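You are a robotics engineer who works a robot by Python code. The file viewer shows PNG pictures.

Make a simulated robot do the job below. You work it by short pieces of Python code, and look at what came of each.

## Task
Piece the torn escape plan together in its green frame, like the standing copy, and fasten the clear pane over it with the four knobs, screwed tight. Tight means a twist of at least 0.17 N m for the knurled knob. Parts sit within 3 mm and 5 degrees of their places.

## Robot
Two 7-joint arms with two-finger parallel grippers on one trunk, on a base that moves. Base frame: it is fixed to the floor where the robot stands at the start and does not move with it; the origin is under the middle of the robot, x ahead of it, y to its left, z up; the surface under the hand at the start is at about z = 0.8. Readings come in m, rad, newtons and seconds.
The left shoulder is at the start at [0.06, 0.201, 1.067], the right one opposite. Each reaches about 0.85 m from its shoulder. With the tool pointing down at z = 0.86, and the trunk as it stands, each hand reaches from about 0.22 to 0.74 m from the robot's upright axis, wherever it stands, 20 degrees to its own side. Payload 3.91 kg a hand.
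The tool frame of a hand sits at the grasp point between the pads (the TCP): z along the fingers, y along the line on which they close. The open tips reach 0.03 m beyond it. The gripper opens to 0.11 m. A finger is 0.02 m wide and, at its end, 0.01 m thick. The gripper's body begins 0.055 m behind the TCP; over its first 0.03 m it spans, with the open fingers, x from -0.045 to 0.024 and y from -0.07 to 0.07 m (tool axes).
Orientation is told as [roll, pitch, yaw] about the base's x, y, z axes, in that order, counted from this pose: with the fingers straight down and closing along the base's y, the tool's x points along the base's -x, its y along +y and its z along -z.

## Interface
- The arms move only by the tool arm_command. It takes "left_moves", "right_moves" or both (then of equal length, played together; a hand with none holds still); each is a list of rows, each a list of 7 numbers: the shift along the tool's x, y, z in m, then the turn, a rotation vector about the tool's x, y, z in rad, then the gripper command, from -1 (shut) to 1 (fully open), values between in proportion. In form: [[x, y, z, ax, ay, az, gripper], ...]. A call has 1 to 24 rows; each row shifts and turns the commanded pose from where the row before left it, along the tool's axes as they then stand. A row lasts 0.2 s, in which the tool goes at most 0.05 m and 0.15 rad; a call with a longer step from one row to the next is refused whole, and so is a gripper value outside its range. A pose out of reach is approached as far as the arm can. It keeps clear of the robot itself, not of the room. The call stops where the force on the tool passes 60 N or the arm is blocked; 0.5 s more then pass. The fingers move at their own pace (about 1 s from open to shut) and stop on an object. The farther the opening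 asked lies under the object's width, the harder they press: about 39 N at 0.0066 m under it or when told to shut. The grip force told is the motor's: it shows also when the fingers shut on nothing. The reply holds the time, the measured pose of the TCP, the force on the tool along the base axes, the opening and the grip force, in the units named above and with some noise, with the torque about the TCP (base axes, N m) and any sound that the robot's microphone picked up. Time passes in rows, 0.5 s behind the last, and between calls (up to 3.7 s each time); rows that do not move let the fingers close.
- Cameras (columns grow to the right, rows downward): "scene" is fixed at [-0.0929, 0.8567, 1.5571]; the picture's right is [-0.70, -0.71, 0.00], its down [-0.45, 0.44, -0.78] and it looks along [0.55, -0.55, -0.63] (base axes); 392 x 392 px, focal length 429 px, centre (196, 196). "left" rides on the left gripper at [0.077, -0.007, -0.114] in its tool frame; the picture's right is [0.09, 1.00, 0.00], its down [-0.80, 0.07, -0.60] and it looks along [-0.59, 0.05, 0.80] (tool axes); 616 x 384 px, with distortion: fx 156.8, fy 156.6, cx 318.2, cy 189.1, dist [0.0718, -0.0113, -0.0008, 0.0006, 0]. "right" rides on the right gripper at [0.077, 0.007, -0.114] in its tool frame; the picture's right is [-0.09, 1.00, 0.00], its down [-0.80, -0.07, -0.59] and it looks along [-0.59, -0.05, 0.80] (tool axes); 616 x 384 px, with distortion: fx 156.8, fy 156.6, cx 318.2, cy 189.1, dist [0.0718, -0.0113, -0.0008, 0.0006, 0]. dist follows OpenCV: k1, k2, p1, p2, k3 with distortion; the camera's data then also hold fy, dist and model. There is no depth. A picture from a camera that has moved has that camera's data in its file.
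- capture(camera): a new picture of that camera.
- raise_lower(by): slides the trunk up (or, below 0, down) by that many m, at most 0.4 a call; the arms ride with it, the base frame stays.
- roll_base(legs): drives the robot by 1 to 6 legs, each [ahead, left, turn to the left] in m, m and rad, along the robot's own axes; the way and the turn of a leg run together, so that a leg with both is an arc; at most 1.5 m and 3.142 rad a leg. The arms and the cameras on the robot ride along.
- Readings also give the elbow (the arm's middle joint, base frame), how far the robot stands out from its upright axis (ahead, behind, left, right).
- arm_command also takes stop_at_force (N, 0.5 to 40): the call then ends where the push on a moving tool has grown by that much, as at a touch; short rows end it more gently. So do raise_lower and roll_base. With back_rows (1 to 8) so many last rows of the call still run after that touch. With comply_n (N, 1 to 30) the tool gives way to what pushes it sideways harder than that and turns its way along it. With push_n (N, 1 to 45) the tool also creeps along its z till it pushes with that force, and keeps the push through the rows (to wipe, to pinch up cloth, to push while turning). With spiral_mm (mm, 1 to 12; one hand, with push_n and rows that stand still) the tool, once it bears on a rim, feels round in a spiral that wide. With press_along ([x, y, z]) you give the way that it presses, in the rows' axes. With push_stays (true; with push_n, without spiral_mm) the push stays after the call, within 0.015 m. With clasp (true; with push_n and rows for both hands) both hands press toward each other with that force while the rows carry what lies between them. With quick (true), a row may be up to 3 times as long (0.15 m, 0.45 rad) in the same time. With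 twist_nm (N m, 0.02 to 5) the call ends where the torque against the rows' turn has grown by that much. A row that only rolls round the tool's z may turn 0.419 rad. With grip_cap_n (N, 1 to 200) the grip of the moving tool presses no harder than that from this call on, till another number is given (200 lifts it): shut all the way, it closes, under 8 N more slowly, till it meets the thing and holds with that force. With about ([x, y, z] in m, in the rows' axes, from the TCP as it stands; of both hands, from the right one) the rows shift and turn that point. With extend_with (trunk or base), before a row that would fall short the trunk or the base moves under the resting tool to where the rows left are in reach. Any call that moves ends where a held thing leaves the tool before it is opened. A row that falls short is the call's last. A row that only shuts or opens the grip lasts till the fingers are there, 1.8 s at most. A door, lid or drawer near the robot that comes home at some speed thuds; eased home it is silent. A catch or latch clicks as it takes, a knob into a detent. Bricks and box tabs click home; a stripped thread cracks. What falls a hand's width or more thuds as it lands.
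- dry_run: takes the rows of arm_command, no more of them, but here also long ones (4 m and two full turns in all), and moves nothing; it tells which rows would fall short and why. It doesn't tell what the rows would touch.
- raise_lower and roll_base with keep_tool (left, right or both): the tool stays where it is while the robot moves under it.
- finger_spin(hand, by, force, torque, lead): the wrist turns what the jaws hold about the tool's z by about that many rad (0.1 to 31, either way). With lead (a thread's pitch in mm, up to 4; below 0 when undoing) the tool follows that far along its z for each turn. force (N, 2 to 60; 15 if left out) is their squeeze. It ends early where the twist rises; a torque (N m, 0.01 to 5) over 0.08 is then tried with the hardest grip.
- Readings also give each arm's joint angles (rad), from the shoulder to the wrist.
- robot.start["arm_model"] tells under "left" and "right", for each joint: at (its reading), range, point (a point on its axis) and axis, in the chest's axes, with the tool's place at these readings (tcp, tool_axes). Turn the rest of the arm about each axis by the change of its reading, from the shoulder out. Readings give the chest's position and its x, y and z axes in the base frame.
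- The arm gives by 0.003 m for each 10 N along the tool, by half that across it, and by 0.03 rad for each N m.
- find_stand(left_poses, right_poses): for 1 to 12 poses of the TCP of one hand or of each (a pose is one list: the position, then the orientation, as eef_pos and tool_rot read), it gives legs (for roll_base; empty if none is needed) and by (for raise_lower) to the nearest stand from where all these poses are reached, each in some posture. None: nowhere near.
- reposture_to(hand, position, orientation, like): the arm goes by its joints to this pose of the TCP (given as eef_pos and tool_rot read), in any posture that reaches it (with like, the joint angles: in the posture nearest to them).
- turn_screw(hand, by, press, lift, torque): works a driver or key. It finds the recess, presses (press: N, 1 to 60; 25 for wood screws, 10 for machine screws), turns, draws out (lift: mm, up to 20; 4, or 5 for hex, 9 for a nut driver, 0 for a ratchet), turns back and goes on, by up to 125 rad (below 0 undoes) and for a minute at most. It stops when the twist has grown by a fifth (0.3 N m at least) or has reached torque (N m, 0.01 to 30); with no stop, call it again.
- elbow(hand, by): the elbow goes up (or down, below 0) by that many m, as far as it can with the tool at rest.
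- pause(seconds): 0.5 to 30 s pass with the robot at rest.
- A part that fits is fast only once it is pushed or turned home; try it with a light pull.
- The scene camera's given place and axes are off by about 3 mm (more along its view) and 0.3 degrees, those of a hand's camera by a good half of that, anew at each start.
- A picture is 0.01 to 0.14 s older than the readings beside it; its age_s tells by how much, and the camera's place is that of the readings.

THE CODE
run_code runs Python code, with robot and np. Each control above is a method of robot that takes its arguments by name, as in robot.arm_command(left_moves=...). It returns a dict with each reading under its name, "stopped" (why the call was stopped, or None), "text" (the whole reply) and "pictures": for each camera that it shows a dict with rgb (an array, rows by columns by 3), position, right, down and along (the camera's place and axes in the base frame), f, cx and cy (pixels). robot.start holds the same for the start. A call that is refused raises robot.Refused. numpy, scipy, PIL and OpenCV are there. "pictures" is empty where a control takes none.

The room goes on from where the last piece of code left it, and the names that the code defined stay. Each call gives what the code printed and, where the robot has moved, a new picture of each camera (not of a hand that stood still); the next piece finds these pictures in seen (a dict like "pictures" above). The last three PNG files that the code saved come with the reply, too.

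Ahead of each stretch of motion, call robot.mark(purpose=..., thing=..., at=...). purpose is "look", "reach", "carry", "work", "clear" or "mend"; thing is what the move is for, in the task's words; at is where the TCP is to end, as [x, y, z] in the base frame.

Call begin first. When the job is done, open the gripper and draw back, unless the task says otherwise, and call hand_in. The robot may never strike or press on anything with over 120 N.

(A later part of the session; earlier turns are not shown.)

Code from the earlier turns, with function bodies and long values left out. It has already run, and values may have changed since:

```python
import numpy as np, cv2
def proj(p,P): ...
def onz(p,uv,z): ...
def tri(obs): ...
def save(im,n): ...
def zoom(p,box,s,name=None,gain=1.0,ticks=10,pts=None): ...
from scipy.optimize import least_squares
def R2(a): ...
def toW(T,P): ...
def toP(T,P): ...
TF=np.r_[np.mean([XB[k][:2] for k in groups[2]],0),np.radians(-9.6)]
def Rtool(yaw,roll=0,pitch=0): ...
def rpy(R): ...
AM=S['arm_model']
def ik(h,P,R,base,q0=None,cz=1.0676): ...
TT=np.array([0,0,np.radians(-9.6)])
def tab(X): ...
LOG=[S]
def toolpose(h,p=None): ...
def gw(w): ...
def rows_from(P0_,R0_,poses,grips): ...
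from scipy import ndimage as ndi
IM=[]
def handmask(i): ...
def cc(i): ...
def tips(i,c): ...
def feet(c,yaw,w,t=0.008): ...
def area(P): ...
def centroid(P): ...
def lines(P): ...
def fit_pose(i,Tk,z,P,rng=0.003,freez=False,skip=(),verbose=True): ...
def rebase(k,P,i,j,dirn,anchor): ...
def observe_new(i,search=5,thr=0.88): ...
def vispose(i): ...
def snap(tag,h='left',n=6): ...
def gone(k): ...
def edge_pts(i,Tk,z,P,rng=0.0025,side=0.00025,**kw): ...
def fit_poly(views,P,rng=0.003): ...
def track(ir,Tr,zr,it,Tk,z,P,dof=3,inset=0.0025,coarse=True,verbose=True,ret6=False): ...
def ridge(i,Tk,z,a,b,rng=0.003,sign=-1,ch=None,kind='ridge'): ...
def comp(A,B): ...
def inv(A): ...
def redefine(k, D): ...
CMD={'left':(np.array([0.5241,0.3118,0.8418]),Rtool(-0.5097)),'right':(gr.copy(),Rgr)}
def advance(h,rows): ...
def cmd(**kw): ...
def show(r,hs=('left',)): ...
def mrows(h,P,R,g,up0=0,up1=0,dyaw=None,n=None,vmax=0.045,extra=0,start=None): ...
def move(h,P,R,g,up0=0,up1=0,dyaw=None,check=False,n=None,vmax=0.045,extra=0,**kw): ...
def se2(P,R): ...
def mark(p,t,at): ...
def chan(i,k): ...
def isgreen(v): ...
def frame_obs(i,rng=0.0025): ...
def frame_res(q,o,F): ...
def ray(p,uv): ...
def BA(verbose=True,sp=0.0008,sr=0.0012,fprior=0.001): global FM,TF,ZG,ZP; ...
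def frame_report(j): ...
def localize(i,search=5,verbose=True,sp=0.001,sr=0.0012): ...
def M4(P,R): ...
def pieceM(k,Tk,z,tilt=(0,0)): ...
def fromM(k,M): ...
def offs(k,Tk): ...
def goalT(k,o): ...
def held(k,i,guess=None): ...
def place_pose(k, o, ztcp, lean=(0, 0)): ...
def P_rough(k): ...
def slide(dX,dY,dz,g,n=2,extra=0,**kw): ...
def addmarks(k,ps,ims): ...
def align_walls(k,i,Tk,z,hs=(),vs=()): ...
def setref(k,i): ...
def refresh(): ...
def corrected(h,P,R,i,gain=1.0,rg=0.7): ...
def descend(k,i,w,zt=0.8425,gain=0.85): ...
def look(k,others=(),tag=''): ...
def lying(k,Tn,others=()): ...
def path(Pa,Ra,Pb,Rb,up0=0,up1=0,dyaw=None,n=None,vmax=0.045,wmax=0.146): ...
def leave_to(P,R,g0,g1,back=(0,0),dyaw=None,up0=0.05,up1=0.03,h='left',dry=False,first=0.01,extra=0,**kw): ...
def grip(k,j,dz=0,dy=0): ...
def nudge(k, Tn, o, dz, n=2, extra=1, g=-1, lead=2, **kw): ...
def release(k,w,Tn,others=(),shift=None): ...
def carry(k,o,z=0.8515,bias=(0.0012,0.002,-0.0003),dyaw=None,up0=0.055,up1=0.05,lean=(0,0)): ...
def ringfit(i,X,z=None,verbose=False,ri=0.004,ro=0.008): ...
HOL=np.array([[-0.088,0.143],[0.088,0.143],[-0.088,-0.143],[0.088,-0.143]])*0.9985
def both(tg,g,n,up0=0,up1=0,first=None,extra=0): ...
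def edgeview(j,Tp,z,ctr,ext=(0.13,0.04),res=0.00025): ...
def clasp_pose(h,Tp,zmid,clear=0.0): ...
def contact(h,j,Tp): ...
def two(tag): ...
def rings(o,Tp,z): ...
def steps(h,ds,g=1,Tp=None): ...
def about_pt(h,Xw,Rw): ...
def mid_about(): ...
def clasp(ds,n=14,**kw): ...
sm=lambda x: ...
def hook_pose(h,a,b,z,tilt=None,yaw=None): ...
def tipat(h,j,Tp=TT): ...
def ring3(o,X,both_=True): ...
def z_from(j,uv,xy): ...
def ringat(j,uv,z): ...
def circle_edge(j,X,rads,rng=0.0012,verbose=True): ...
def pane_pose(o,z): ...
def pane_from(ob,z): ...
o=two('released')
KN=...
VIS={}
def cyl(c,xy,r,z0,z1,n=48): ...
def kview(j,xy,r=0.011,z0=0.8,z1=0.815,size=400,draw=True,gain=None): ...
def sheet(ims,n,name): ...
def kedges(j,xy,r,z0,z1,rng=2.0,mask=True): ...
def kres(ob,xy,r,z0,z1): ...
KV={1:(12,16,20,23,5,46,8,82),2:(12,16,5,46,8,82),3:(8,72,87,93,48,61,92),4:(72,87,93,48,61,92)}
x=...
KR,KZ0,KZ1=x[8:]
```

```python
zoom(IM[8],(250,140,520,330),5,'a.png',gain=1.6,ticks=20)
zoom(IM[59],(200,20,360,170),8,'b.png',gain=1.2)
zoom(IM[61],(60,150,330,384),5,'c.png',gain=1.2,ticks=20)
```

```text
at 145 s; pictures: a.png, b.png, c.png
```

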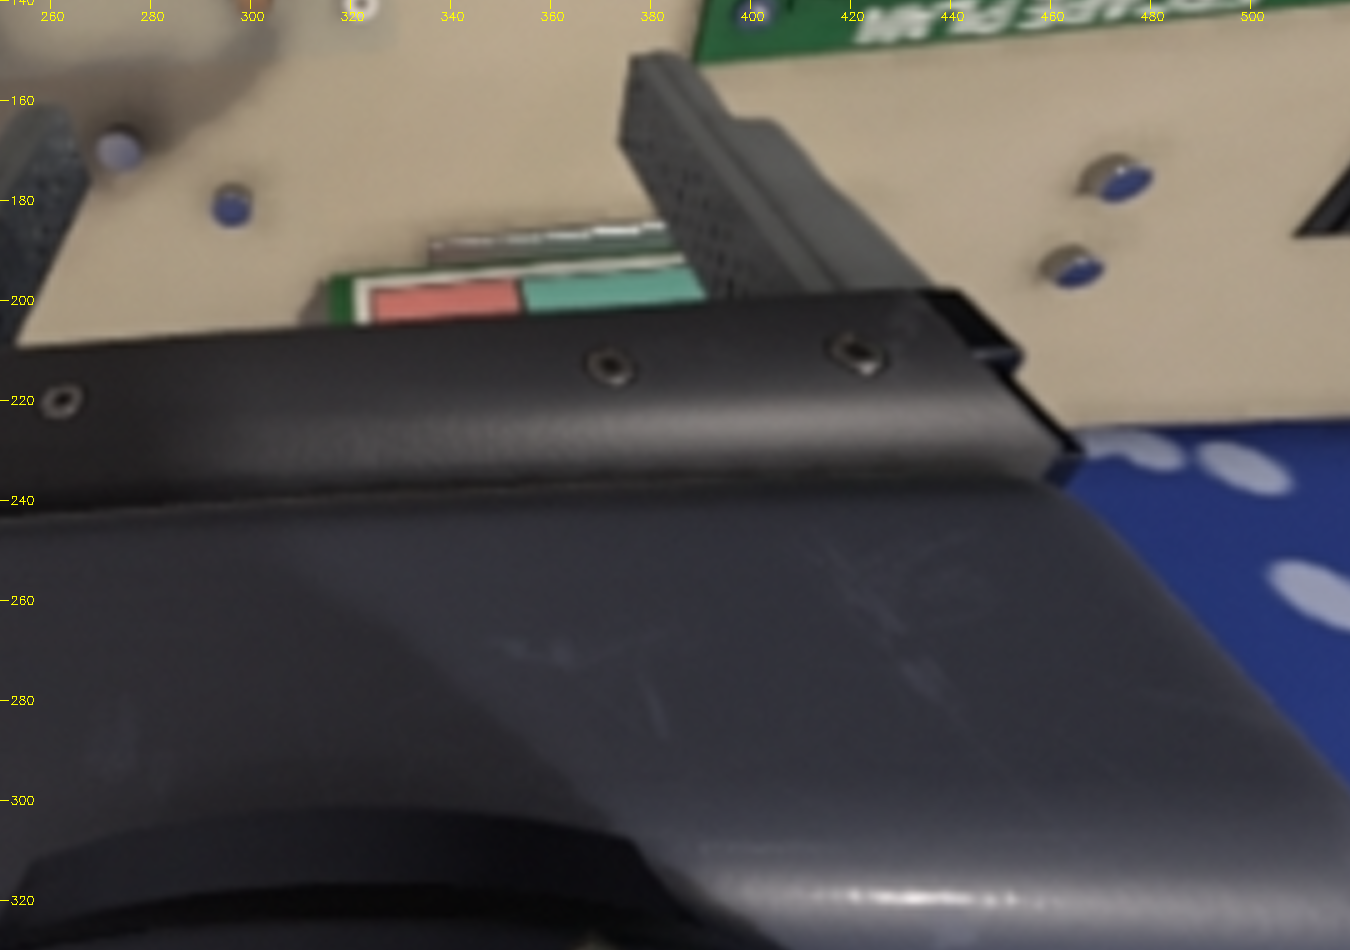

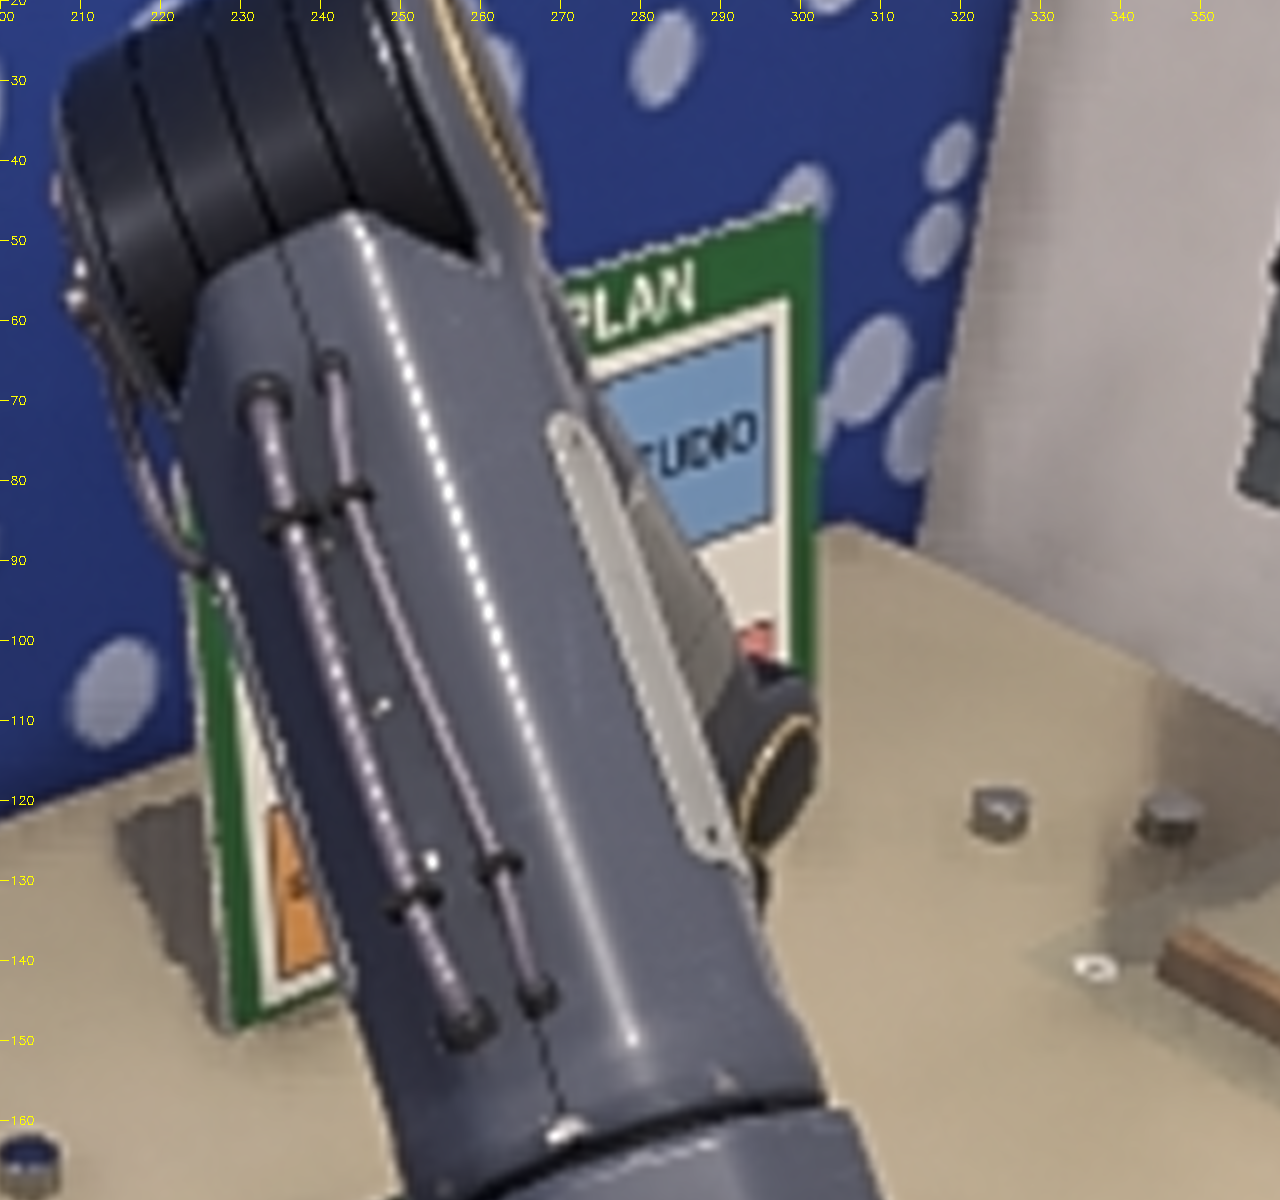

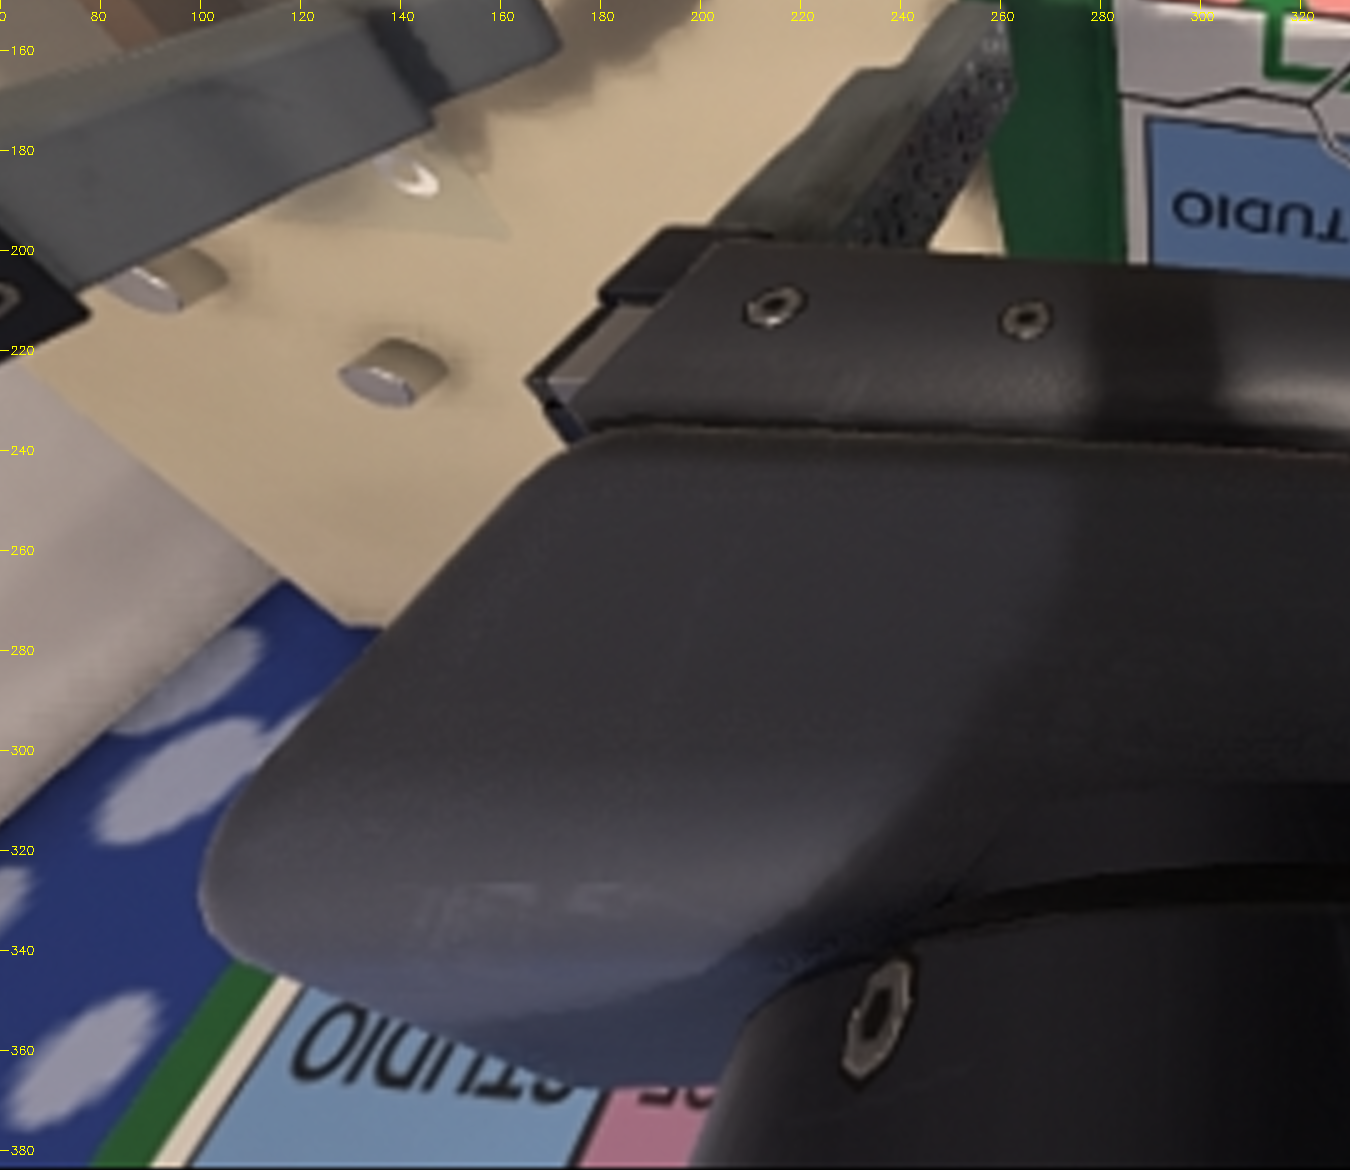

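```python
X,e=tri([(cc(8),np.array([315.5,195.0])),(cc(86),np.array([120.5,209.0])),(cc(59),np.array([302.0,119.3]))]); print('BR',tab(X).round(3),e)
print('BL',tab(onz(cc(59),np.array([229,148.5]),X[2])[0]).round(3))
for z in (1.0,1.02,1.04,1.06): print('TR',tab(onz(cc(59),np.array([302.3,45.3]),z)[0]).round(3),'TL',tab(onz(cc(59),np.array([221.5,69.5]),z)[0]).round(3))
print('foot',tab(onz(cc(8),np.array([335.5,187.5]),0.805)[0]).round(3))
base=LOG[-1]['robot x, y, heading']
ST={n:toW(TF,HOL[i]) for i,n in enumerate(['NL','FL','NR','FR'])}
for h,ts in (('left',[KN[1],KN[2],ST['NL'],ST['FL']]),('right',[KN[3],KN[4],ST['NR'],ST['FR']])):
    for xy in ts:
        q,e=ik(h,np.r_[xy,0.845],Rtool(TF[2]),base,LOG[-1][h+'_joint angles']); print(h,toP(TT,xy).round(3),q.round(2),round(e,4))
print(AM['left']['range'],AM['right']['range'])
```

```text
BR [[ 0.643 -0.25   0.807]] [array([-0.16, -0.08]), array([-0.94, -0.15]), array([-0.53,  0.12])]
BL [[0.644 0.075 0.807]]
TR [[ 0.792 -0.367  1.   ]] TL [[0.791 0.001 1.   ]]
TR [[ 0.756 -0.324  1.02 ]] TL [[0.754 0.031 1.02 ]]
TR [[ 0.718 -0.28   1.04 ]] TL [[0.717 0.06  1.04 ]]
TR [[ 0.682 -0.237  1.06 ]] TL [[0.68 0.09 1.06]]
foot [[ 0.621 -0.184  0.805]]
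left [0.612 0.2  ] [ 0.13  0.95 -0.07  1.25 -0.36  0.91  0.04] 0.0
left [0.677 0.205] [ 0.14  1.14 -0.05  0.86 -0.34  1.12 -0.02] 0.0001
left [0.312 0.265] [ 0.33  0.4  -0.31  2.29 -0.57  0.32 -0.09] 0.0001
left [0.488 0.265] [ 0.28  0.68 -0.11  1.72 -0.42  0.66 -0.05] 0.0
right [ 0.583 -0.302] [-0.28  0.98 -0.5   1.44  0.09  0.78 -0.08] 0.0
right [ 0.538 -0.358] [-0.2   0.86 -0.52  1.62  0.06  0.68 -0.19] 0.0
right [ 0.312 -0.02 ] [-1.21  1.01 -0.42  2.01  0.32  0.47  0.62] 0.0
right [ 0.488 -0.021] [-0.86  1.16 -0.46  1.49  0.2   0.76  0.47] 0.0
[[-2.25147, 2.25147], [-1.46608, 2.05949], [-2.56563, 2.56563], [0.03491, 2.6529], [-2.86234, 2.86234], [-2.00713, 2.00713], [-3.00197, 3.00197]] [[-2.25147, 2.25147], [-1.46608, 2.05949], [-2.56563, 2.56563], [0.03491, 2.6529], [-2.86234, 2.86234], [-2.00713, 2.00713], [-3.00197, 3.00197]]
at 145 s; pictures: none, as the robot has not moved
```

```python
YG=TF[2]+0.5
tg={'left':(np.r_[KN[1],0.858],Rtool(YG)),'right':(np.r_[KN[3],0.858],Rtool(YG))}
rows={}
for h in tg:
    s=1 if h=='left' else -1; P,R=CMD[h]; P1=P+np.r_[R2(TF[2])@np.array([0,s*0.002]),0.01]
    rows[h+'_moves']=rows_from(P,R,[(P1,R)],[1])+mrows(h,*tg[h],[1,1,gw(0.046)],0.07,0.05,n=13,start=(P1,R),extra=1)
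    print(h,[np.r_[toP(TT,p[0][:2]),p[0][2]].round(3).tolist() for p in path(P1,R,*tg[h],0.07,0.05,None,13)], np.linalg.norm(np.array(rows[h+'_moves'])[:,:3],axis=1).max())
tx=robot.dry_run(**rows)['text']; print(tx[:300])
if tx.count('every row is in reach')>=1 and 'short' not in tx:
    robot.mark(purpose='reach',thing='knurled knob',at=[float(KN[1][0]),float(KN[1][1]),0.835])
    r=cmd(**rows); show(r,('left','right'))
    o={h:snap('hover knob',h) for h in tg}
    sheet([kview(o['left'],KN[1],KR,KZ0,KZ1,600),kview(o['right'],KN[3],KR,KZ0,KZ1,600)],2,'k.png')
```

```text
left [[0.399, 0.242, 0.873], [0.401, 0.241, 0.882], [0.413, 0.239, 0.896], [0.435, 0.235, 0.905], [0.463, 0.229, 0.91], [0.492, 0.223, 0.91], [0.521, 0.218, 0.907], [0.548, 0.212, 0.901], [0.573, 0.207, 0.893], [0.594, 0.203, 0.883], [0.608, 0.201, 0.87], [0.612, 0.2, 0.861], [0.612, 0.2, 0.858]] 0.029913617970574343
right [[0.401, -0.002, 0.874], [0.404, -0.008, 0.886], [0.419, -0.032, 0.9], [0.439, -0.065, 0.907], [0.46, -0.099, 0.91], [0.481, -0.134, 0.91], [0.502, -0.169, 0.907], [0.523, -0.203, 0.903], [0.543, -0.236, 0.896], [0.562, -0.267, 0.887], [0.577, -0.292, 0.873], [0.583, -0.301, 0.862], [0.583, -0.302, 0.858]] 0.04082399141053013
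every row is in reach
clock 148.4
left [0.6355, 0.0934, 0.8578] [0.002, 0.003, 0.323] F [0.2, 0.4, -0.3] T [0.0, -0.02, -0.03] w 0.0465 0.1 q [0.073, 0.925, -0.134, 1.26, -0.302, 0.927, 0.515]
right [0.5254, -0.3924, 0.8593] [-0.007, -0.003, 0.328] F [-1.0, -0.4, 0.4] T [0.01, 0.01, 0.0] w 0.0462 0.1 q [-0.223, 0.915, -0.394, 1.449, -0.061, 0.801, -0.476]
at 148 s; pictures: scene, right, left, k.png
```

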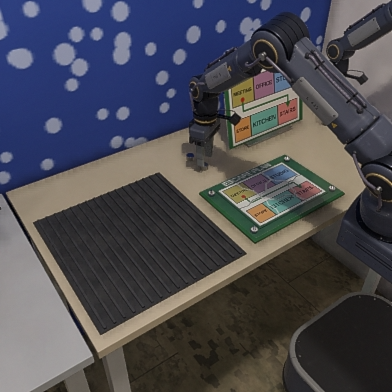

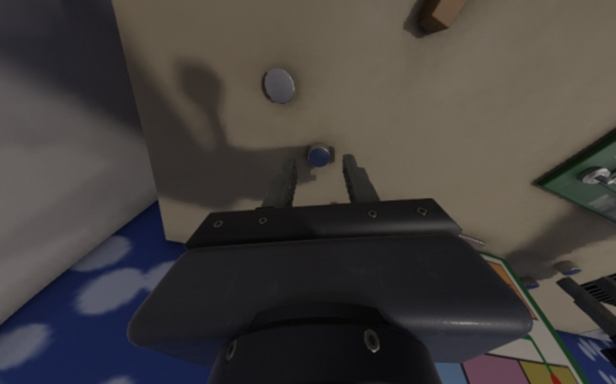

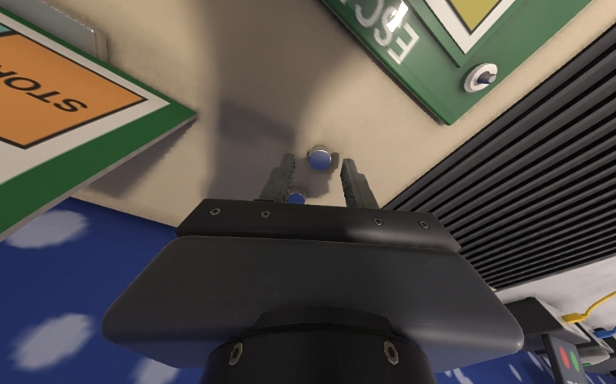

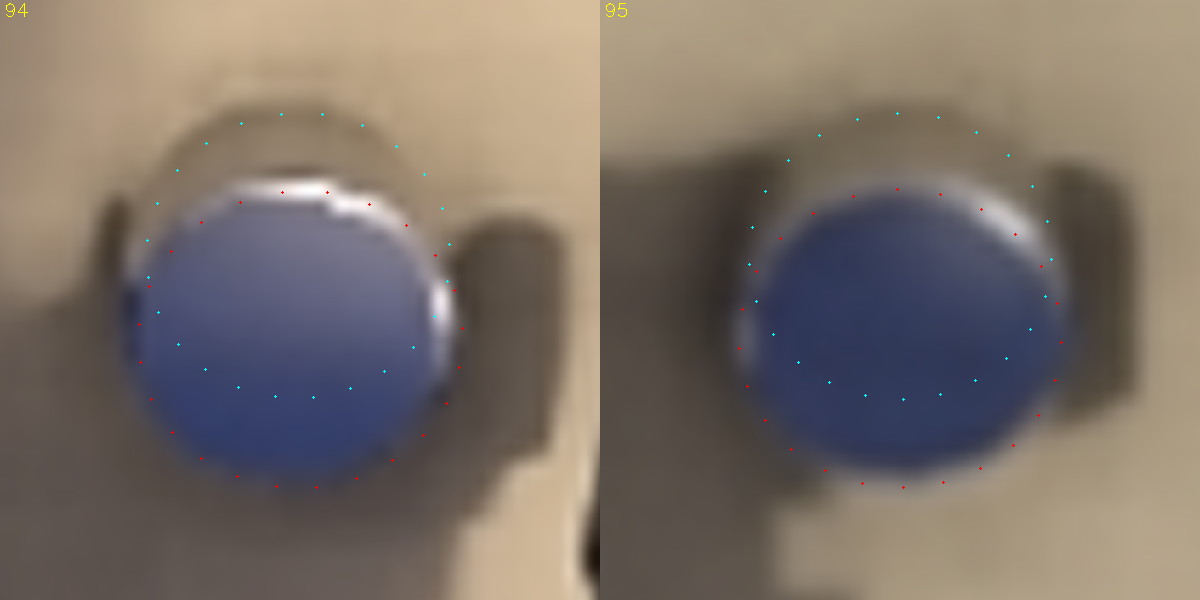

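```python
def kfit(j,xy,z0=None,z1=None,verbose=True):
    z0=KZ0 if z0 is None else z0; z1=KZ1 if z1 is None else z1; x=np.r_[xy,KR]
    for it in range(3):
        ob=kedges(j,x[:2],x[2],z0,z1,rng=2.5 if it==0 else 1.0)
        s=least_squares(lambda x:np.r_[kres(ob,x[:2],x[2],z0,z1),(x[2]-KR)/0.001*0.5],x,loss='cauchy',f_scale=0.25,x_scale=0.001); x=s.x
    P,R=vispose(j); d=R.T@(np.r_[x[:2],(z0+z1)/2]-P)
    if verbose: print('knob in',j,len(ob),sum(e[1] for e in ob),'med',np.median(abs(s.fun)).round(2),x.round(4),'tool mm',(d*1000).round(2),'TCP',P.round(4),'vs CMD',((P-CMD[IM[j]['cam']][0])*1000).round(1),np.degrees(rpy(R)).round(2))
    return x[:2]
KX={'left':kfit(o['left'],KN[1]),'right':kfit(o['right'],KN[3])}
kfit(o['right'],KN[4]); print(KN[3],KN[4])
localize(o['left']); KX['left']=kfit(o['left'],KN[1]); print(KN[1])
sheet([kview(o[h],KX[h],KR,KZ0,KZ1,600) for h in o],2,'k.png')
```

```text
knob in 94 33 18 med 0.06 [0.6362 0.0936 0.0121] tool mm [-0.6  1.5 48.6] TCP [0.6362 0.092  0.857 ] vs CMD [-0.5 -2.9 -1. ] [ 0.01  0.05 18.53]
knob in 95 29 18 med 0.1 [ 0.5237 -0.3949  0.0121] tool mm [ 0.62  0.76 51.97] TCP [ 0.5242 -0.3953  0.8604] vs CMD [-0.4 -0.7  2.4] [-0.21 -0.28 18.88]
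knob in 95 10 10 med 0.14 [ 0.4697 -0.4428  0.0128] tool mm [ 67.13 -27.08  51.74] TCP [ 0.5242 -0.3953  0.8604] vs CMD [-0.4 -0.7  2.4] [-0.21 -0.28 18.88]
[ 0.52460631 -0.39461657] [ 0.47072553 -0.44244406]
im 94 marks 1 [21  1  0  0 15] med 0.17 d [ 0.63 -0.13  1.23 -0.07  0.85  1.4 ] pose [0.6361 0.093  0.8585] [ 0.04  0.03 18.6 ] vs CMD [-0.55 -1.93  0.47] [ 0.03  0.04 -0.35]
knob in 94 33 18 med 0.06 [0.6368 0.0949 0.0122] tool mm [-1.28  1.59 50.04] TCP [0.6361 0.093  0.8585] vs CMD [-0.5 -1.9  0.5] [ 0.04  0.03 18.6 ]
[0.63664017 0.0949394 ]
at 148 s; pictures: k.png
```

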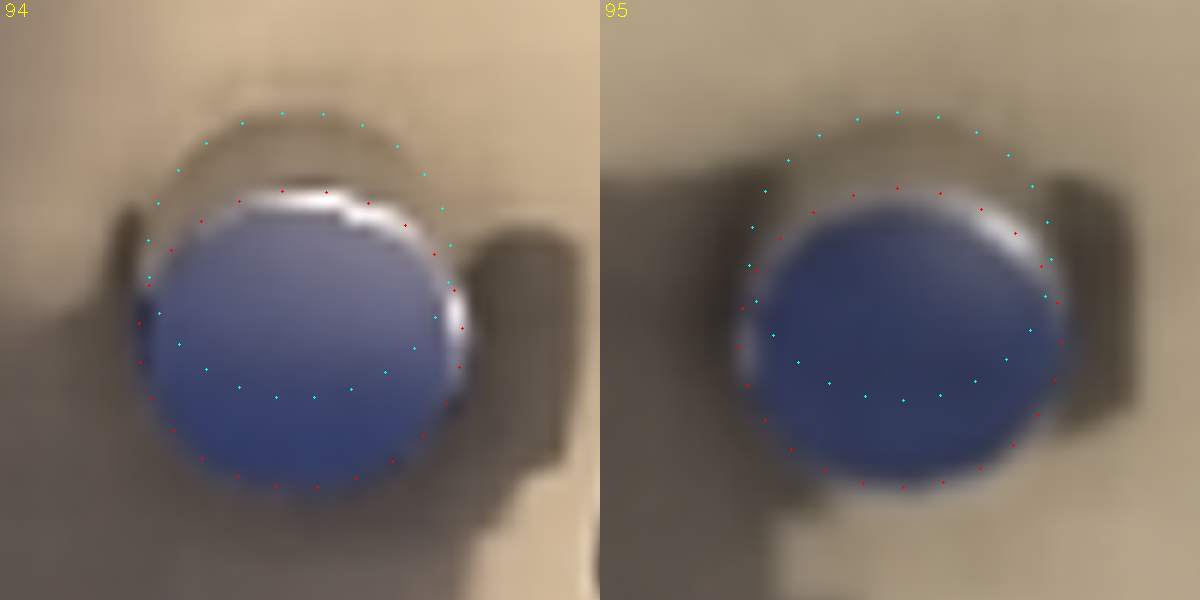

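```python
def grab_rows(h,j,xy,zg=0.835,gain=0.65):
    Pv,Rv=vispose(j); Pc,Rc=CMD[h]; P=Pc+np.r_[gain*(xy-Pv[:2]),0]; P[2]=zg+0.6*(Pc[2]-Pv[2])
    return mrows(h,P,Rc,gw(0.036),n=4)+[[0,0,0,0,0,0,gw(0.036)],[0,0,0,0,0,0,-1]]
rows={h+'_moves':grab_rows(h,o[h],KX[h]) for h in o}
r=cmd(**rows); show(r,('left','right'))
og={h:snap('knob gripped',h) for h in o}
localize(og['left'])
KX={h:kfit(og[h],KX[h]) for h in og}
sheet([kview(og[h],KX[h],KR,KZ0,KZ1,600) for h in og],2,'k.png')
```

```text
clock 150.2
left [0.6374, 0.0925, 0.8329] [0.002, 0.004, 0.323] F [-0.4, 0.2, 0.2] T [0.03, 0.0, 0.0] w 0.0243 39.0 q [0.089, 0.976, -0.138, 1.25, -0.302, 0.888, 0.515]
right [0.5242, -0.3955, 0.8359] [-0.006, -0.003, 0.333] F [0.8, -0.9, -0.1] T [-0.02, 0.04, 0.01] w 0.0234 38.8 q [-0.195, 0.962, -0.384, 1.44, -0.059, 0.761, -0.483]
  > left_mean force: [0.11, 0.07, 0.0]
  > right_mean force: [-0.03, -0.05, 0.18]
im 96 marks 1 [18  0  0  0 16] med 0.17 d [ 0.25 -0.25  1.09  0.81 -0.3  -0.62] pose [0.6369 0.0929 0.8332] [ 0.11  0.12 18.61] vs CMD [-0.13 -3.27 -1.49] [ 0.06  0.15 -0.34]
knob in 96 24 13 med 0.09 [0.6373 0.0929 0.0121] tool mm [-0.41 -0.19 24.79] TCP [0.6369 0.0929 0.8332] vs CMD [-0.1 -3.3 -1.5] [ 0.11  0.12 18.61]
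knob in 97 12 6 med 0.03 [ 0.5245 -0.3954  0.0122] tool mm [-0.76  0.89 29.49] TCP [ 0.524  -0.3964  0.8379] vs CMD [-0.3 -2.1  4.4] [-0.22 -0.07 18.98]
at 150 s; pictures: scene, right, left, k.png
```

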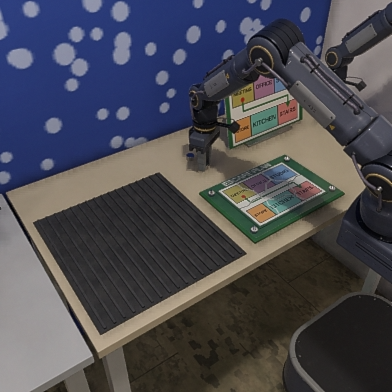

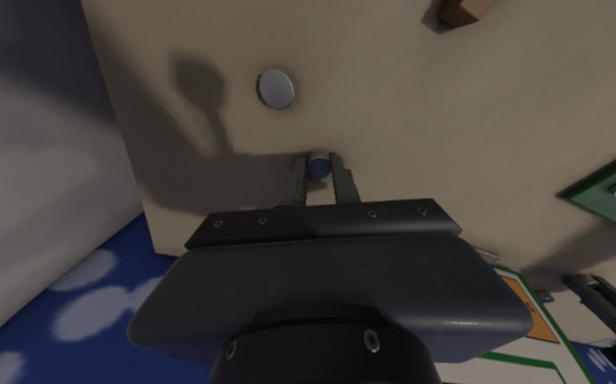

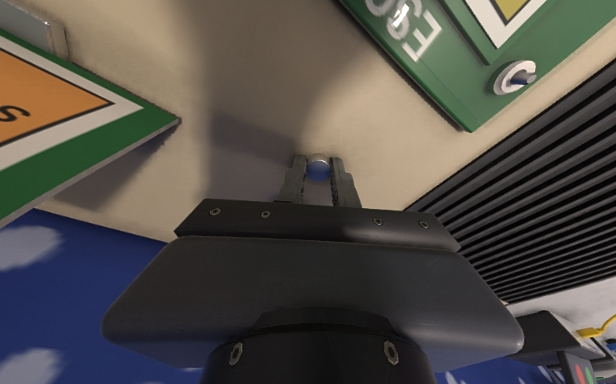

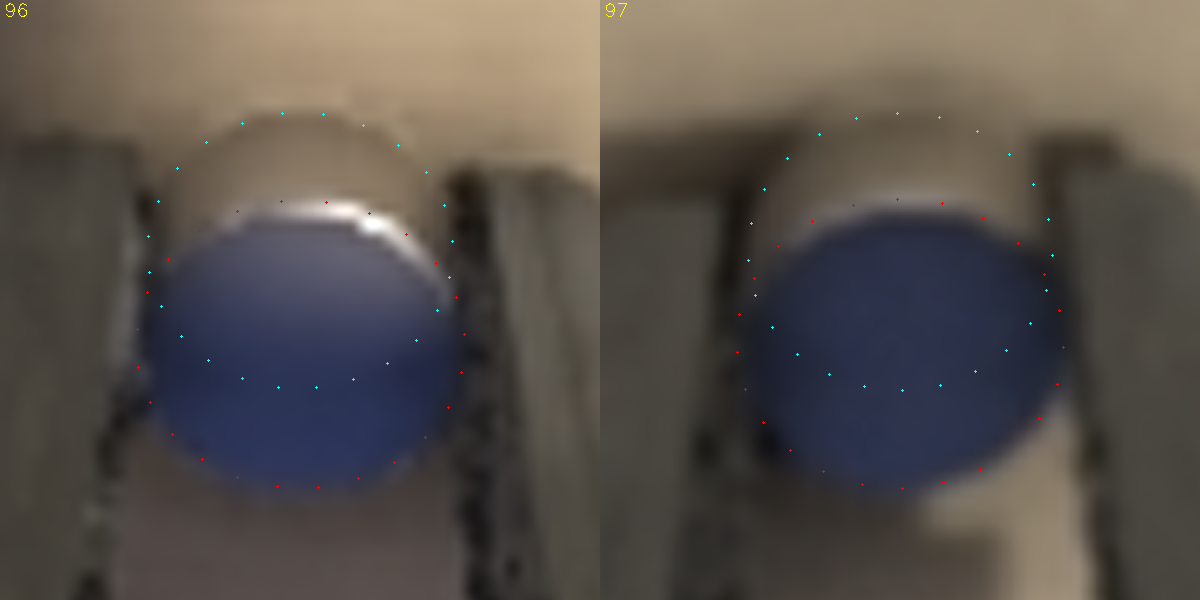

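```python
try:
    localize(og['right'])
except Exception as e: print(e)
KX['right']=kfit(og['right'],KX['right']); kfit(og['right'],KN[4])
def inhand(j,xy):
    P,R=vispose(j); return R.T@(np.r_[xy,KZ0]-P), R.T@np.array([0,0,1.])
KH={h:inhand(og[h],KX[h]) for h in og}; print(KH)
def over(h,st,yaw,zb):
    R=Rtool(yaw); return np.r_[ST[st],zb]-R@KH[h][0],R
STN={'left':'NL','right':'FR'}; YW={'left':1.0,'right':1.2}
tg={h:over(h,STN[h],YW[h],0.838) for h in STN}
rows=both(tg,-1,14,0.085,0.03,extra=1)
for h in tg: print(h,[np.r_[toP(TT,p[0][:2]),p[0][2]].round(3).tolist() for p in path(*CMD[h],*tg[h],0.085,0.03,None,14)], np.linalg.norm(np.array(rows[h+'_moves'])[:,:3],axis=1).max())
tx=robot.dry_run(**rows)['text']; print(tx[:300])
if 'every row is in reach' in tx:
    robot.mark(purpose='carry',thing='knurled knob',at=[float(ST['NL'][0]),float(ST['NL'][1]),0.859])
    r=cmd(**rows); show(r,('left','right'))
    o=two('over stud')
    for h in o:
        P,R=vispose(o[h]); B=P+R@KH[h][0]; print(h,'knob bottom',B.round(4),'err mm',((B[:2]-ST[STN[h]])*1000).round(2))
```

```text
im 97 marks 0 [9 0 0 0 0] med 0.29 d [ 0.01  0.19  0.41 -0.89  0.15 -0.05] pose [ 0.5231 -0.3963  0.8379] [-0.22 -0.06 19.  ] vs CMD [-1.21 -1.92  4.31] [-0.18 -0.13  0.05]
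knob in 97 12 6 med 0.05 [ 0.5236 -0.3953  0.0122] tool mm [-0.76  0.85 29.43] TCP [ 0.5231 -0.3963  0.8379] vs CMD [-1.2 -1.9  4.3] [-0.22 -0.06 19.  ]
knob in 97 31 21 med 0.16 [ 0.4702 -0.4438  0.0118] tool mm [ 65.47 -27.66  29.47] TCP [ 0.5231 -0.3963  0.8379] vs CMD [-1.2 -1.9  4.3] [-0.22 -0.06 19.  ]
{'left': (array([-0.00042263, -0.00020015,  0.03220315]), array([ 0.00215572,  0.001844  , -0.99999598])), 'right': (array([-0.00075348,  0.00087668,  0.03684358]), array([-0.00113116, -0.00377012, -0.99999225]))}
left [[0.612, 0.201, 0.838], [0.609, 0.202, 0.848], [0.597, 0.204, 0.864], [0.576, 0.209, 0.876], [0.548, 0.215, 0.885], [0.517, 0.221, 0.891], [0.485, 0.228, 0.895], [0.452, 0.235, 0.896], [0.419, 0.242, 0.895], [0.387, 0.249, 0.893], [0.355, 0.256, 0.889], [0.326, 0.262, 0.881], [0.313, 0.265, 0.873], [0.312, 0.265, 0.87]] 0.033615438411805344
right [[0.583, -0.301, 0.837], [0.582, -0.299, 0.847], [0.578, -0.288, 0.862], [0.572, -0.269, 0.875], [0.563, -0.244, 0.885], [0.554, -0.216, 0.891], [0.544, -0.186, 0.896], [0.533, -0.155, 0.898], [0.523, -0.124, 0.898], [0.512, -0.093, 0.896], [0.502, -0.062, 0.893], [0.493, -0.034, 0.886], [0.489, -0.023, 0.878], [0.488, -0.022, 0.875]] 0.032851185900417655
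every row is in reach
clock 153.6
left [0.3503, 0.2083, 0.8721] [0.004, 0.0, 0.993] F [0.1, -0.5, -0.7] T [0.0, 0.0, 0.01] w 0.0238 39.0 q [0.089, 0.311, -0.518, 2.306, -0.382, 0.398, 0.927]
right [0.4779, -0.1037, 0.8766] [-0.006, -0.006, 1.2] F [0.4, 0.3, -0.8] T [-0.02, -0.02, 0.0] w 0.0234 38.5 q [-0.675, 1.025, -0.154, 1.504, -0.223, 0.815, -0.614]
im 98 marks 15 [56  0  0  0  4] med 0.22 d [ 0.92  0.11  1.06 -0.34  0.58  0.81] pose [0.3507 0.2076 0.8725] [ 0.21 -0.13 56.89] vs CMD [-1.13 -1.52  2.31] [ 0.22  0.11 -0.41]
im 99 marks 9 [30 21  0 22  6] med 0.44 d [ 0.68  1.3  -1.1   1.63 -1.07 -0.69] pose [ 0.479  -0.1037  0.8771] [-0.36 -0.3  68.7 ] vs CMD [ 1.15 -0.96  2.22] [ 0.15 -0.44 -0.05]
left knob bottom [0.351  0.208  0.8403] err mm [-1.19 -1.4 ]
right knob bottom [ 0.4787 -0.1025  0.8402] err mm [ 1.43 -0.86]
at 154 s; pictures: scene, right, left
```

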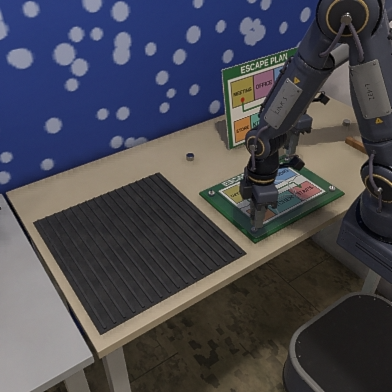

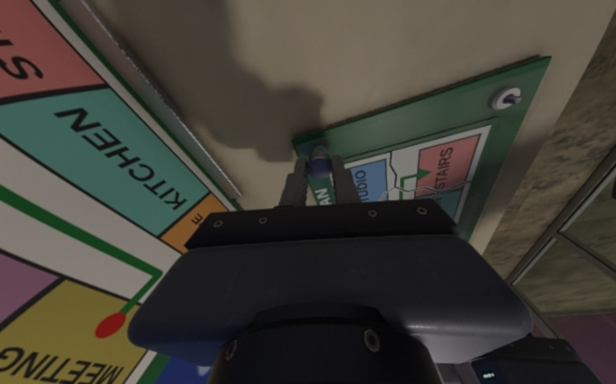

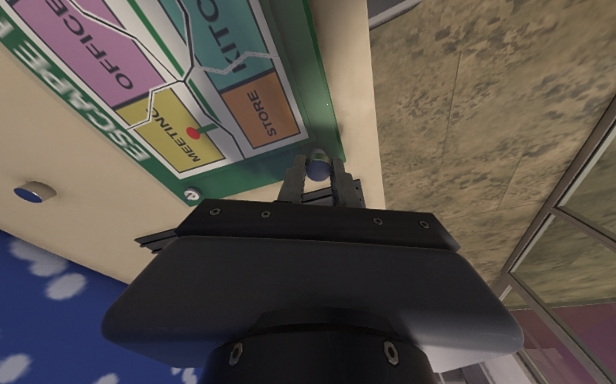

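```python
def kerr(h,j):
    P,R=vispose(j); B=P+R@KH[h][0]; e=B[:2]-ST[STN[h]]; print(h,'knob bottom',B.round(4),'err mm',(e*1000).round(2),'tilt',np.degrees((R@KH[h][1])[:2]).round(2)); return B,e
rows={}
for h in o:
    B,e=kerr(h,o[h]); P,R=CMD[h]; rows[h+'_moves']=mrows(h,P+np.r_[-0.85*e,0.8328-B[2]],R,-1,n=3)
r=cmd(**rows); show(r,('left','right'))
o=two('near stud')
for h in o: kerr(h,o[h])
ims=[]
for h in o:
    P,R=vispose(o[h]); B=P+R@KH[h][0]; ims.append(kview(o[h],B[:2],KR,B[2],B[2]+KZ1-KZ0,600))
sheet(ims,2,'k.png')
```

```text
left knob bottom [0.351  0.208  0.8403] err mm [-1.19 -1.4 ] tilt [-0.05 -0.27]
right knob bottom [ 0.4787 -0.1025  0.8402] err mm [ 1.43 -0.86] tilt [-0.22 -0.17]
clock 154.6
left [0.3505, 0.2103, 0.8632] [0.006, -0.002, 0.991] F [-0.2, 0.4, 0.1] T [0.01, 0.06, -0.02] w 0.0238 39.0 q [0.119, 0.344, -0.508, 2.297, -0.368, 0.367, 0.906]
right [0.4757, -0.1023, 0.8678] [-0.006, -0.006, 1.2] F [-1.0, -0.3, -0.9] T [0.0, 0.03, 0.03] w 0.0234 38.8 q [-0.674, 1.038, -0.154, 1.51, -0.225, 0.798, -0.609]
im 100 marks 13 [51  0  0  0  4] med 0.21 d [ 0.24  0.54 -1.17 -0.09  0.85 -1.83] pose [0.3523 0.2103 0.8638] [ 0.18 -0.06 56.84] vs CMD [-0.47 -0.02  1.08] [ 0.15  0.12 -0.46]
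im 101 marks 9 [39 10  0 26  7] med 0.27 d [ 0.08  0.05 -0.5   0.51 -0.76  0.15] pose [ 0.4777 -0.1029  0.8688] [-0.28 -0.32 68.65] vs CMD [ 1.08 -0.94  1.4 ] [ 0.2  -0.38 -0.11]
left knob bottom [0.3527 0.2107 0.8316] err mm [0.47 1.25] tilt [-0.03 -0.19]
right knob bottom [ 0.4774 -0.1018  0.832 ] err mm [ 0.11 -0.07] tilt [-0.16 -0.22]
at 155 s; pictures: scene, right, left, k.png
```

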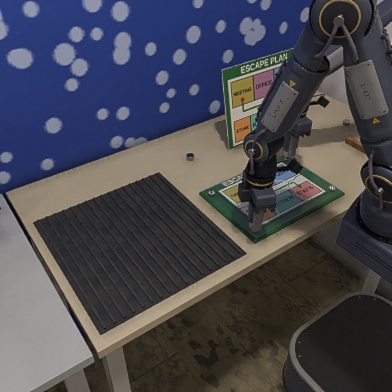

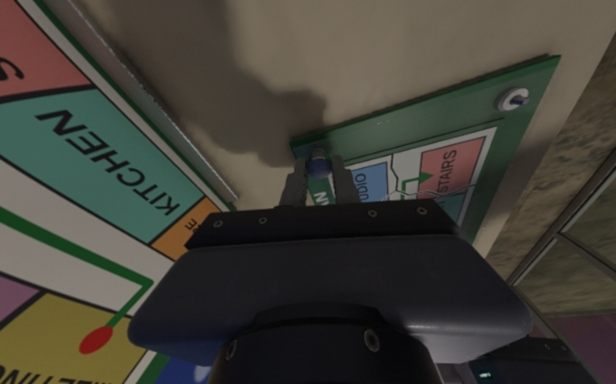

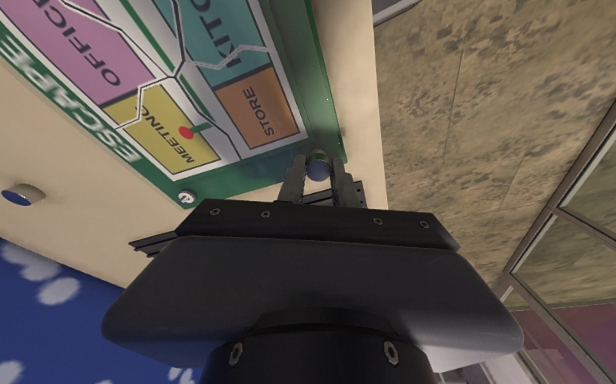

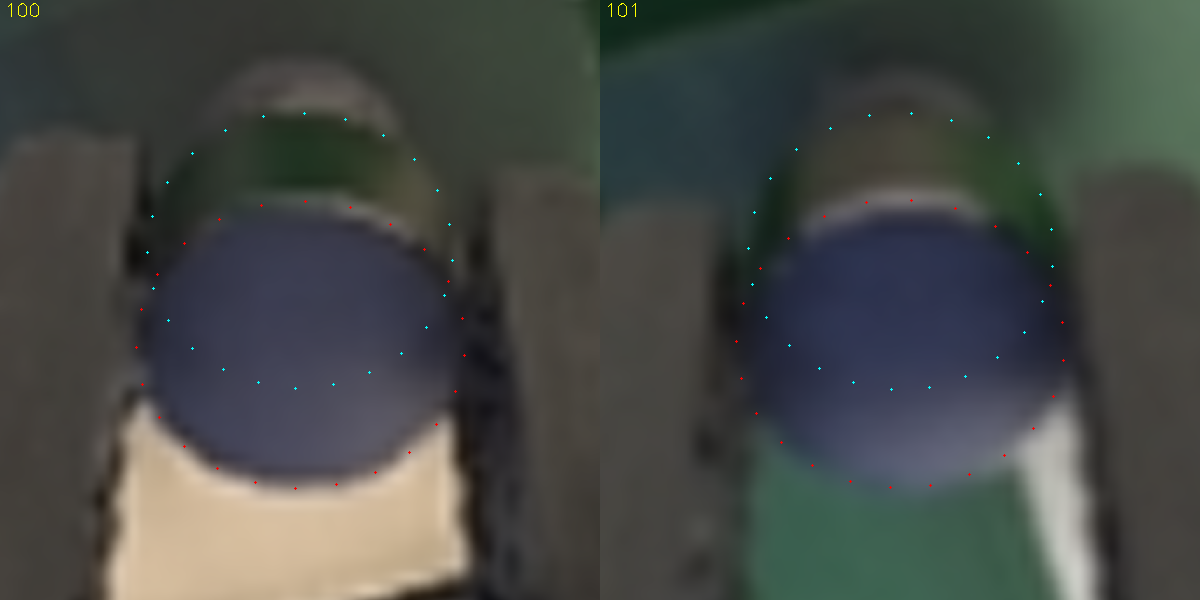

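```python
def setdown(h,j,depth=0.009,gain=0.9):
    B,e=kerr(h,j); P,R=CMD[h]; P1=P+np.r_[-gain*e,-0.0005]
    ps=[(P1-[0,0,0.001*i],R) for i in range(int(depth/0.001)+1)]
    r=cmd(**{h+'_moves':rows_from(P,R,ps,[-1]*len(ps))},stop_at_force=3); show(r,(h,))
    i=snap('on stud',h); localize(i); kerr(h,i); return i
i=setdown('left',o['left'])
```

```text
left knob bottom [0.3527 0.2107 0.8316] err mm [0.47 1.25] tilt [-0.03 -0.19]
clock 157.1
left [0.3523, 0.2076, 0.8542] [0.006, -0.002, 0.991] F [-1.3, 0.1, -0.8] T [-0.01, 0.04, 0.01] w 0.0238 39.0 q [0.134, 0.382, -0.501, 2.299, -0.361, 0.328, 0.904]
  > stopped in row 10 (left hand): the force on the tool changed by as much as was asked; the commanded pose now lies on the row's line, as far along as the tool got
im 102 marks 13 [45  0  0  0  5] med 0.25 d [-1.15  0.19  1.73 -0.17 -1.09  0.39] pose [0.3519 0.2092 0.8544] [ 0.23 -0.06 56.92] vs CMD [-0.37  0.22  0.25] [-0.07  0.01  0.1 ]
left knob bottom [0.3522 0.2095 0.8222] err mm [0.01 0.13] tilt [ 0.   -0.22]
at 157 s; pictures: scene, left
```

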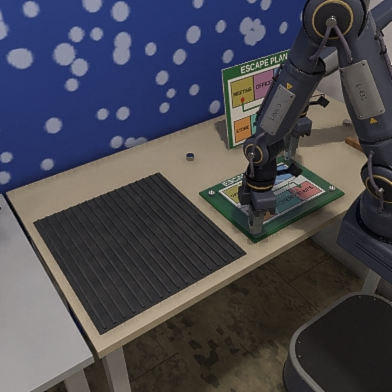

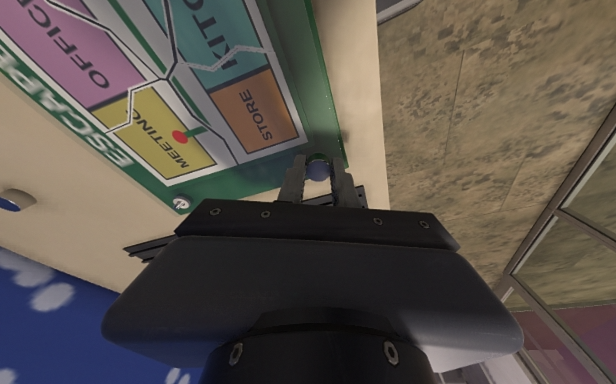

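```python
def spin(h,by=22,torque=0.26,lead=0.8,**kw):
    P=CMD[h][0]; robot.mark(purpose='work',thing='knurled knob',at=[float(P[0]),float(P[1]),float(P[2]-0.002)])
    r=robot.finger_spin(hand=h,by=by,torque=torque,lead=lead,**kw); LOG.append(r); show(r,(h,))
    i=snap('spun',h); P,R=toolpose(h,IM[i]); CMD[h]=((P+np.array(r[h+'_eef_pos']))/2,R); localize(i); return r,i
r,i=spin('left'); print(r['text'][:600]); print(r['stopped'])
```

```text
clock 207.7
left [0.3519, 0.2082, 0.8529] [-0.004, 0.012, -1.204] F [0.4, -0.2, 0.4] T [0.03, 0.02, 0.02] w 0.0386 0.1 q [0.463, 0.354, -0.119, 2.295, -0.738, 0.4, -0.935]
  > left_mean force: [-0.59, -0.1, -0.22]
  > right_mean force: [0.06, 0.25, -0.71]
  > fingers rolled: 18.954
  > strokes: 9
im 103 marks 1 [ 0 49  0  0  4] med 0.37 d [ 0.2   0.15  0.58 -0.5   1.41  0.77] pose [0.3529 0.2099 0.8543] [ -0.36   0.73 -68.93] vs CMD [0.27 1.56 1.1 ] [0.01 0.01 0.03]
clock: 207.7
left_eef_pos: [0.3519, 0.2082, 0.8529]
left_tool_rot: [-0.004, 0.012, -1.204]
left_contact_force: [0.4, -0.2, 0.4]
left_mean force: [-0.59, -0.1, -0.22]
left_wrist_torque: [0.03, 0.02, 0.02]
left_grip_width: 0.0386
left_gripper_force: 0.1
left_joint angles: [0.463, 0.354, -0.119, 2.295, -0.738, 0.4, -0.935]
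left_elbow: [0.2372, 0.2316, 1.3451]
right_eef_pos: [0.4757, -0.1023, 0.8679]
right_tool_rot: [-0.006, -0.006, 1.2]
right_contact_force: [0.1, 0.6, 0.4]
right_mean force: [0.06, 0.25, -0.71]
right_wrist_torque: [0.0, 0.0, 0.01]
right_grip_width: 0.0234
right_gripper_force: 38.5
the twist at the wrist rose to the torque asked for
at 208 s; pictures: scene, left
```

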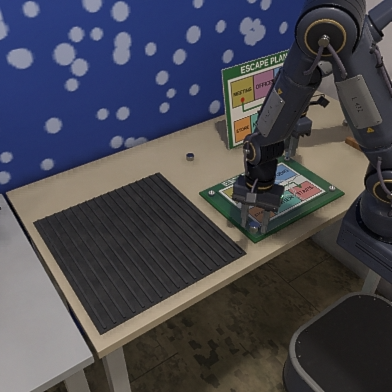

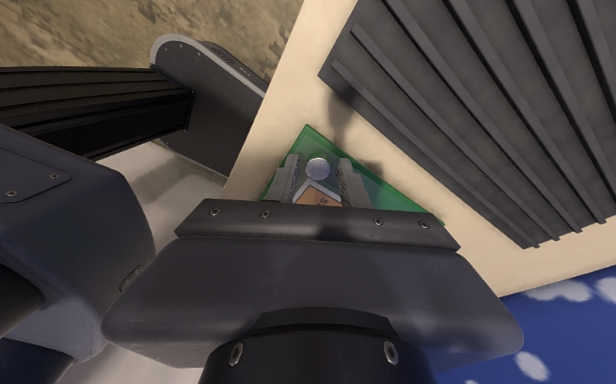

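```python
iNL=i
sheet([kview(i,ST['NL'],KR,0.8222,0.8222+0.0148,600),kview(i,ST['NL'],KR,0.8200,0.8348,600)],2,'k.png')
robot.mark(purpose='carry',thing='knurled knob',at=[float(ST['FR'][0]),float(ST['FR'][1]),0.859])
i=setdown('right',o['right'],depth=0.012)
```

```text
right knob bottom [ 0.4774 -0.1018  0.832 ] err mm [ 0.11 -0.07] tilt [-0.16 -0.22]
clock 210.4
right [0.4757, -0.1005, 0.8588] [-0.007, -0.001, 1.201] F [1.1, -2.8, -1.1] T [-0.08, 0.0, 0.01] w 0.0234 39.1 q [-0.672, 1.059, -0.155, 1.51, -0.229, 0.778, -0.604]
  > stopped in row 11 (right hand): the force on the tool changed by as much as was asked; the commanded pose now lies on the row's line, as far along as the tool got
im 104 marks 8 [31  4  0 29  8] med 0.22 d [ 0.68 -0.51  0.66  2.43  0.01 -0.5 ] pose [ 0.4782 -0.1025  0.8594] [-0.38 -0.21 68.78] vs CMD [ 2.46 -0.96  0.1 ] [ 0.04 -0.03  0.04]
right knob bottom [ 0.4779 -0.1015  0.8226] err mm [0.59 0.21] tilt [-0.2  -0.08]
at 210 s; pictures: scene, right, k.png
```

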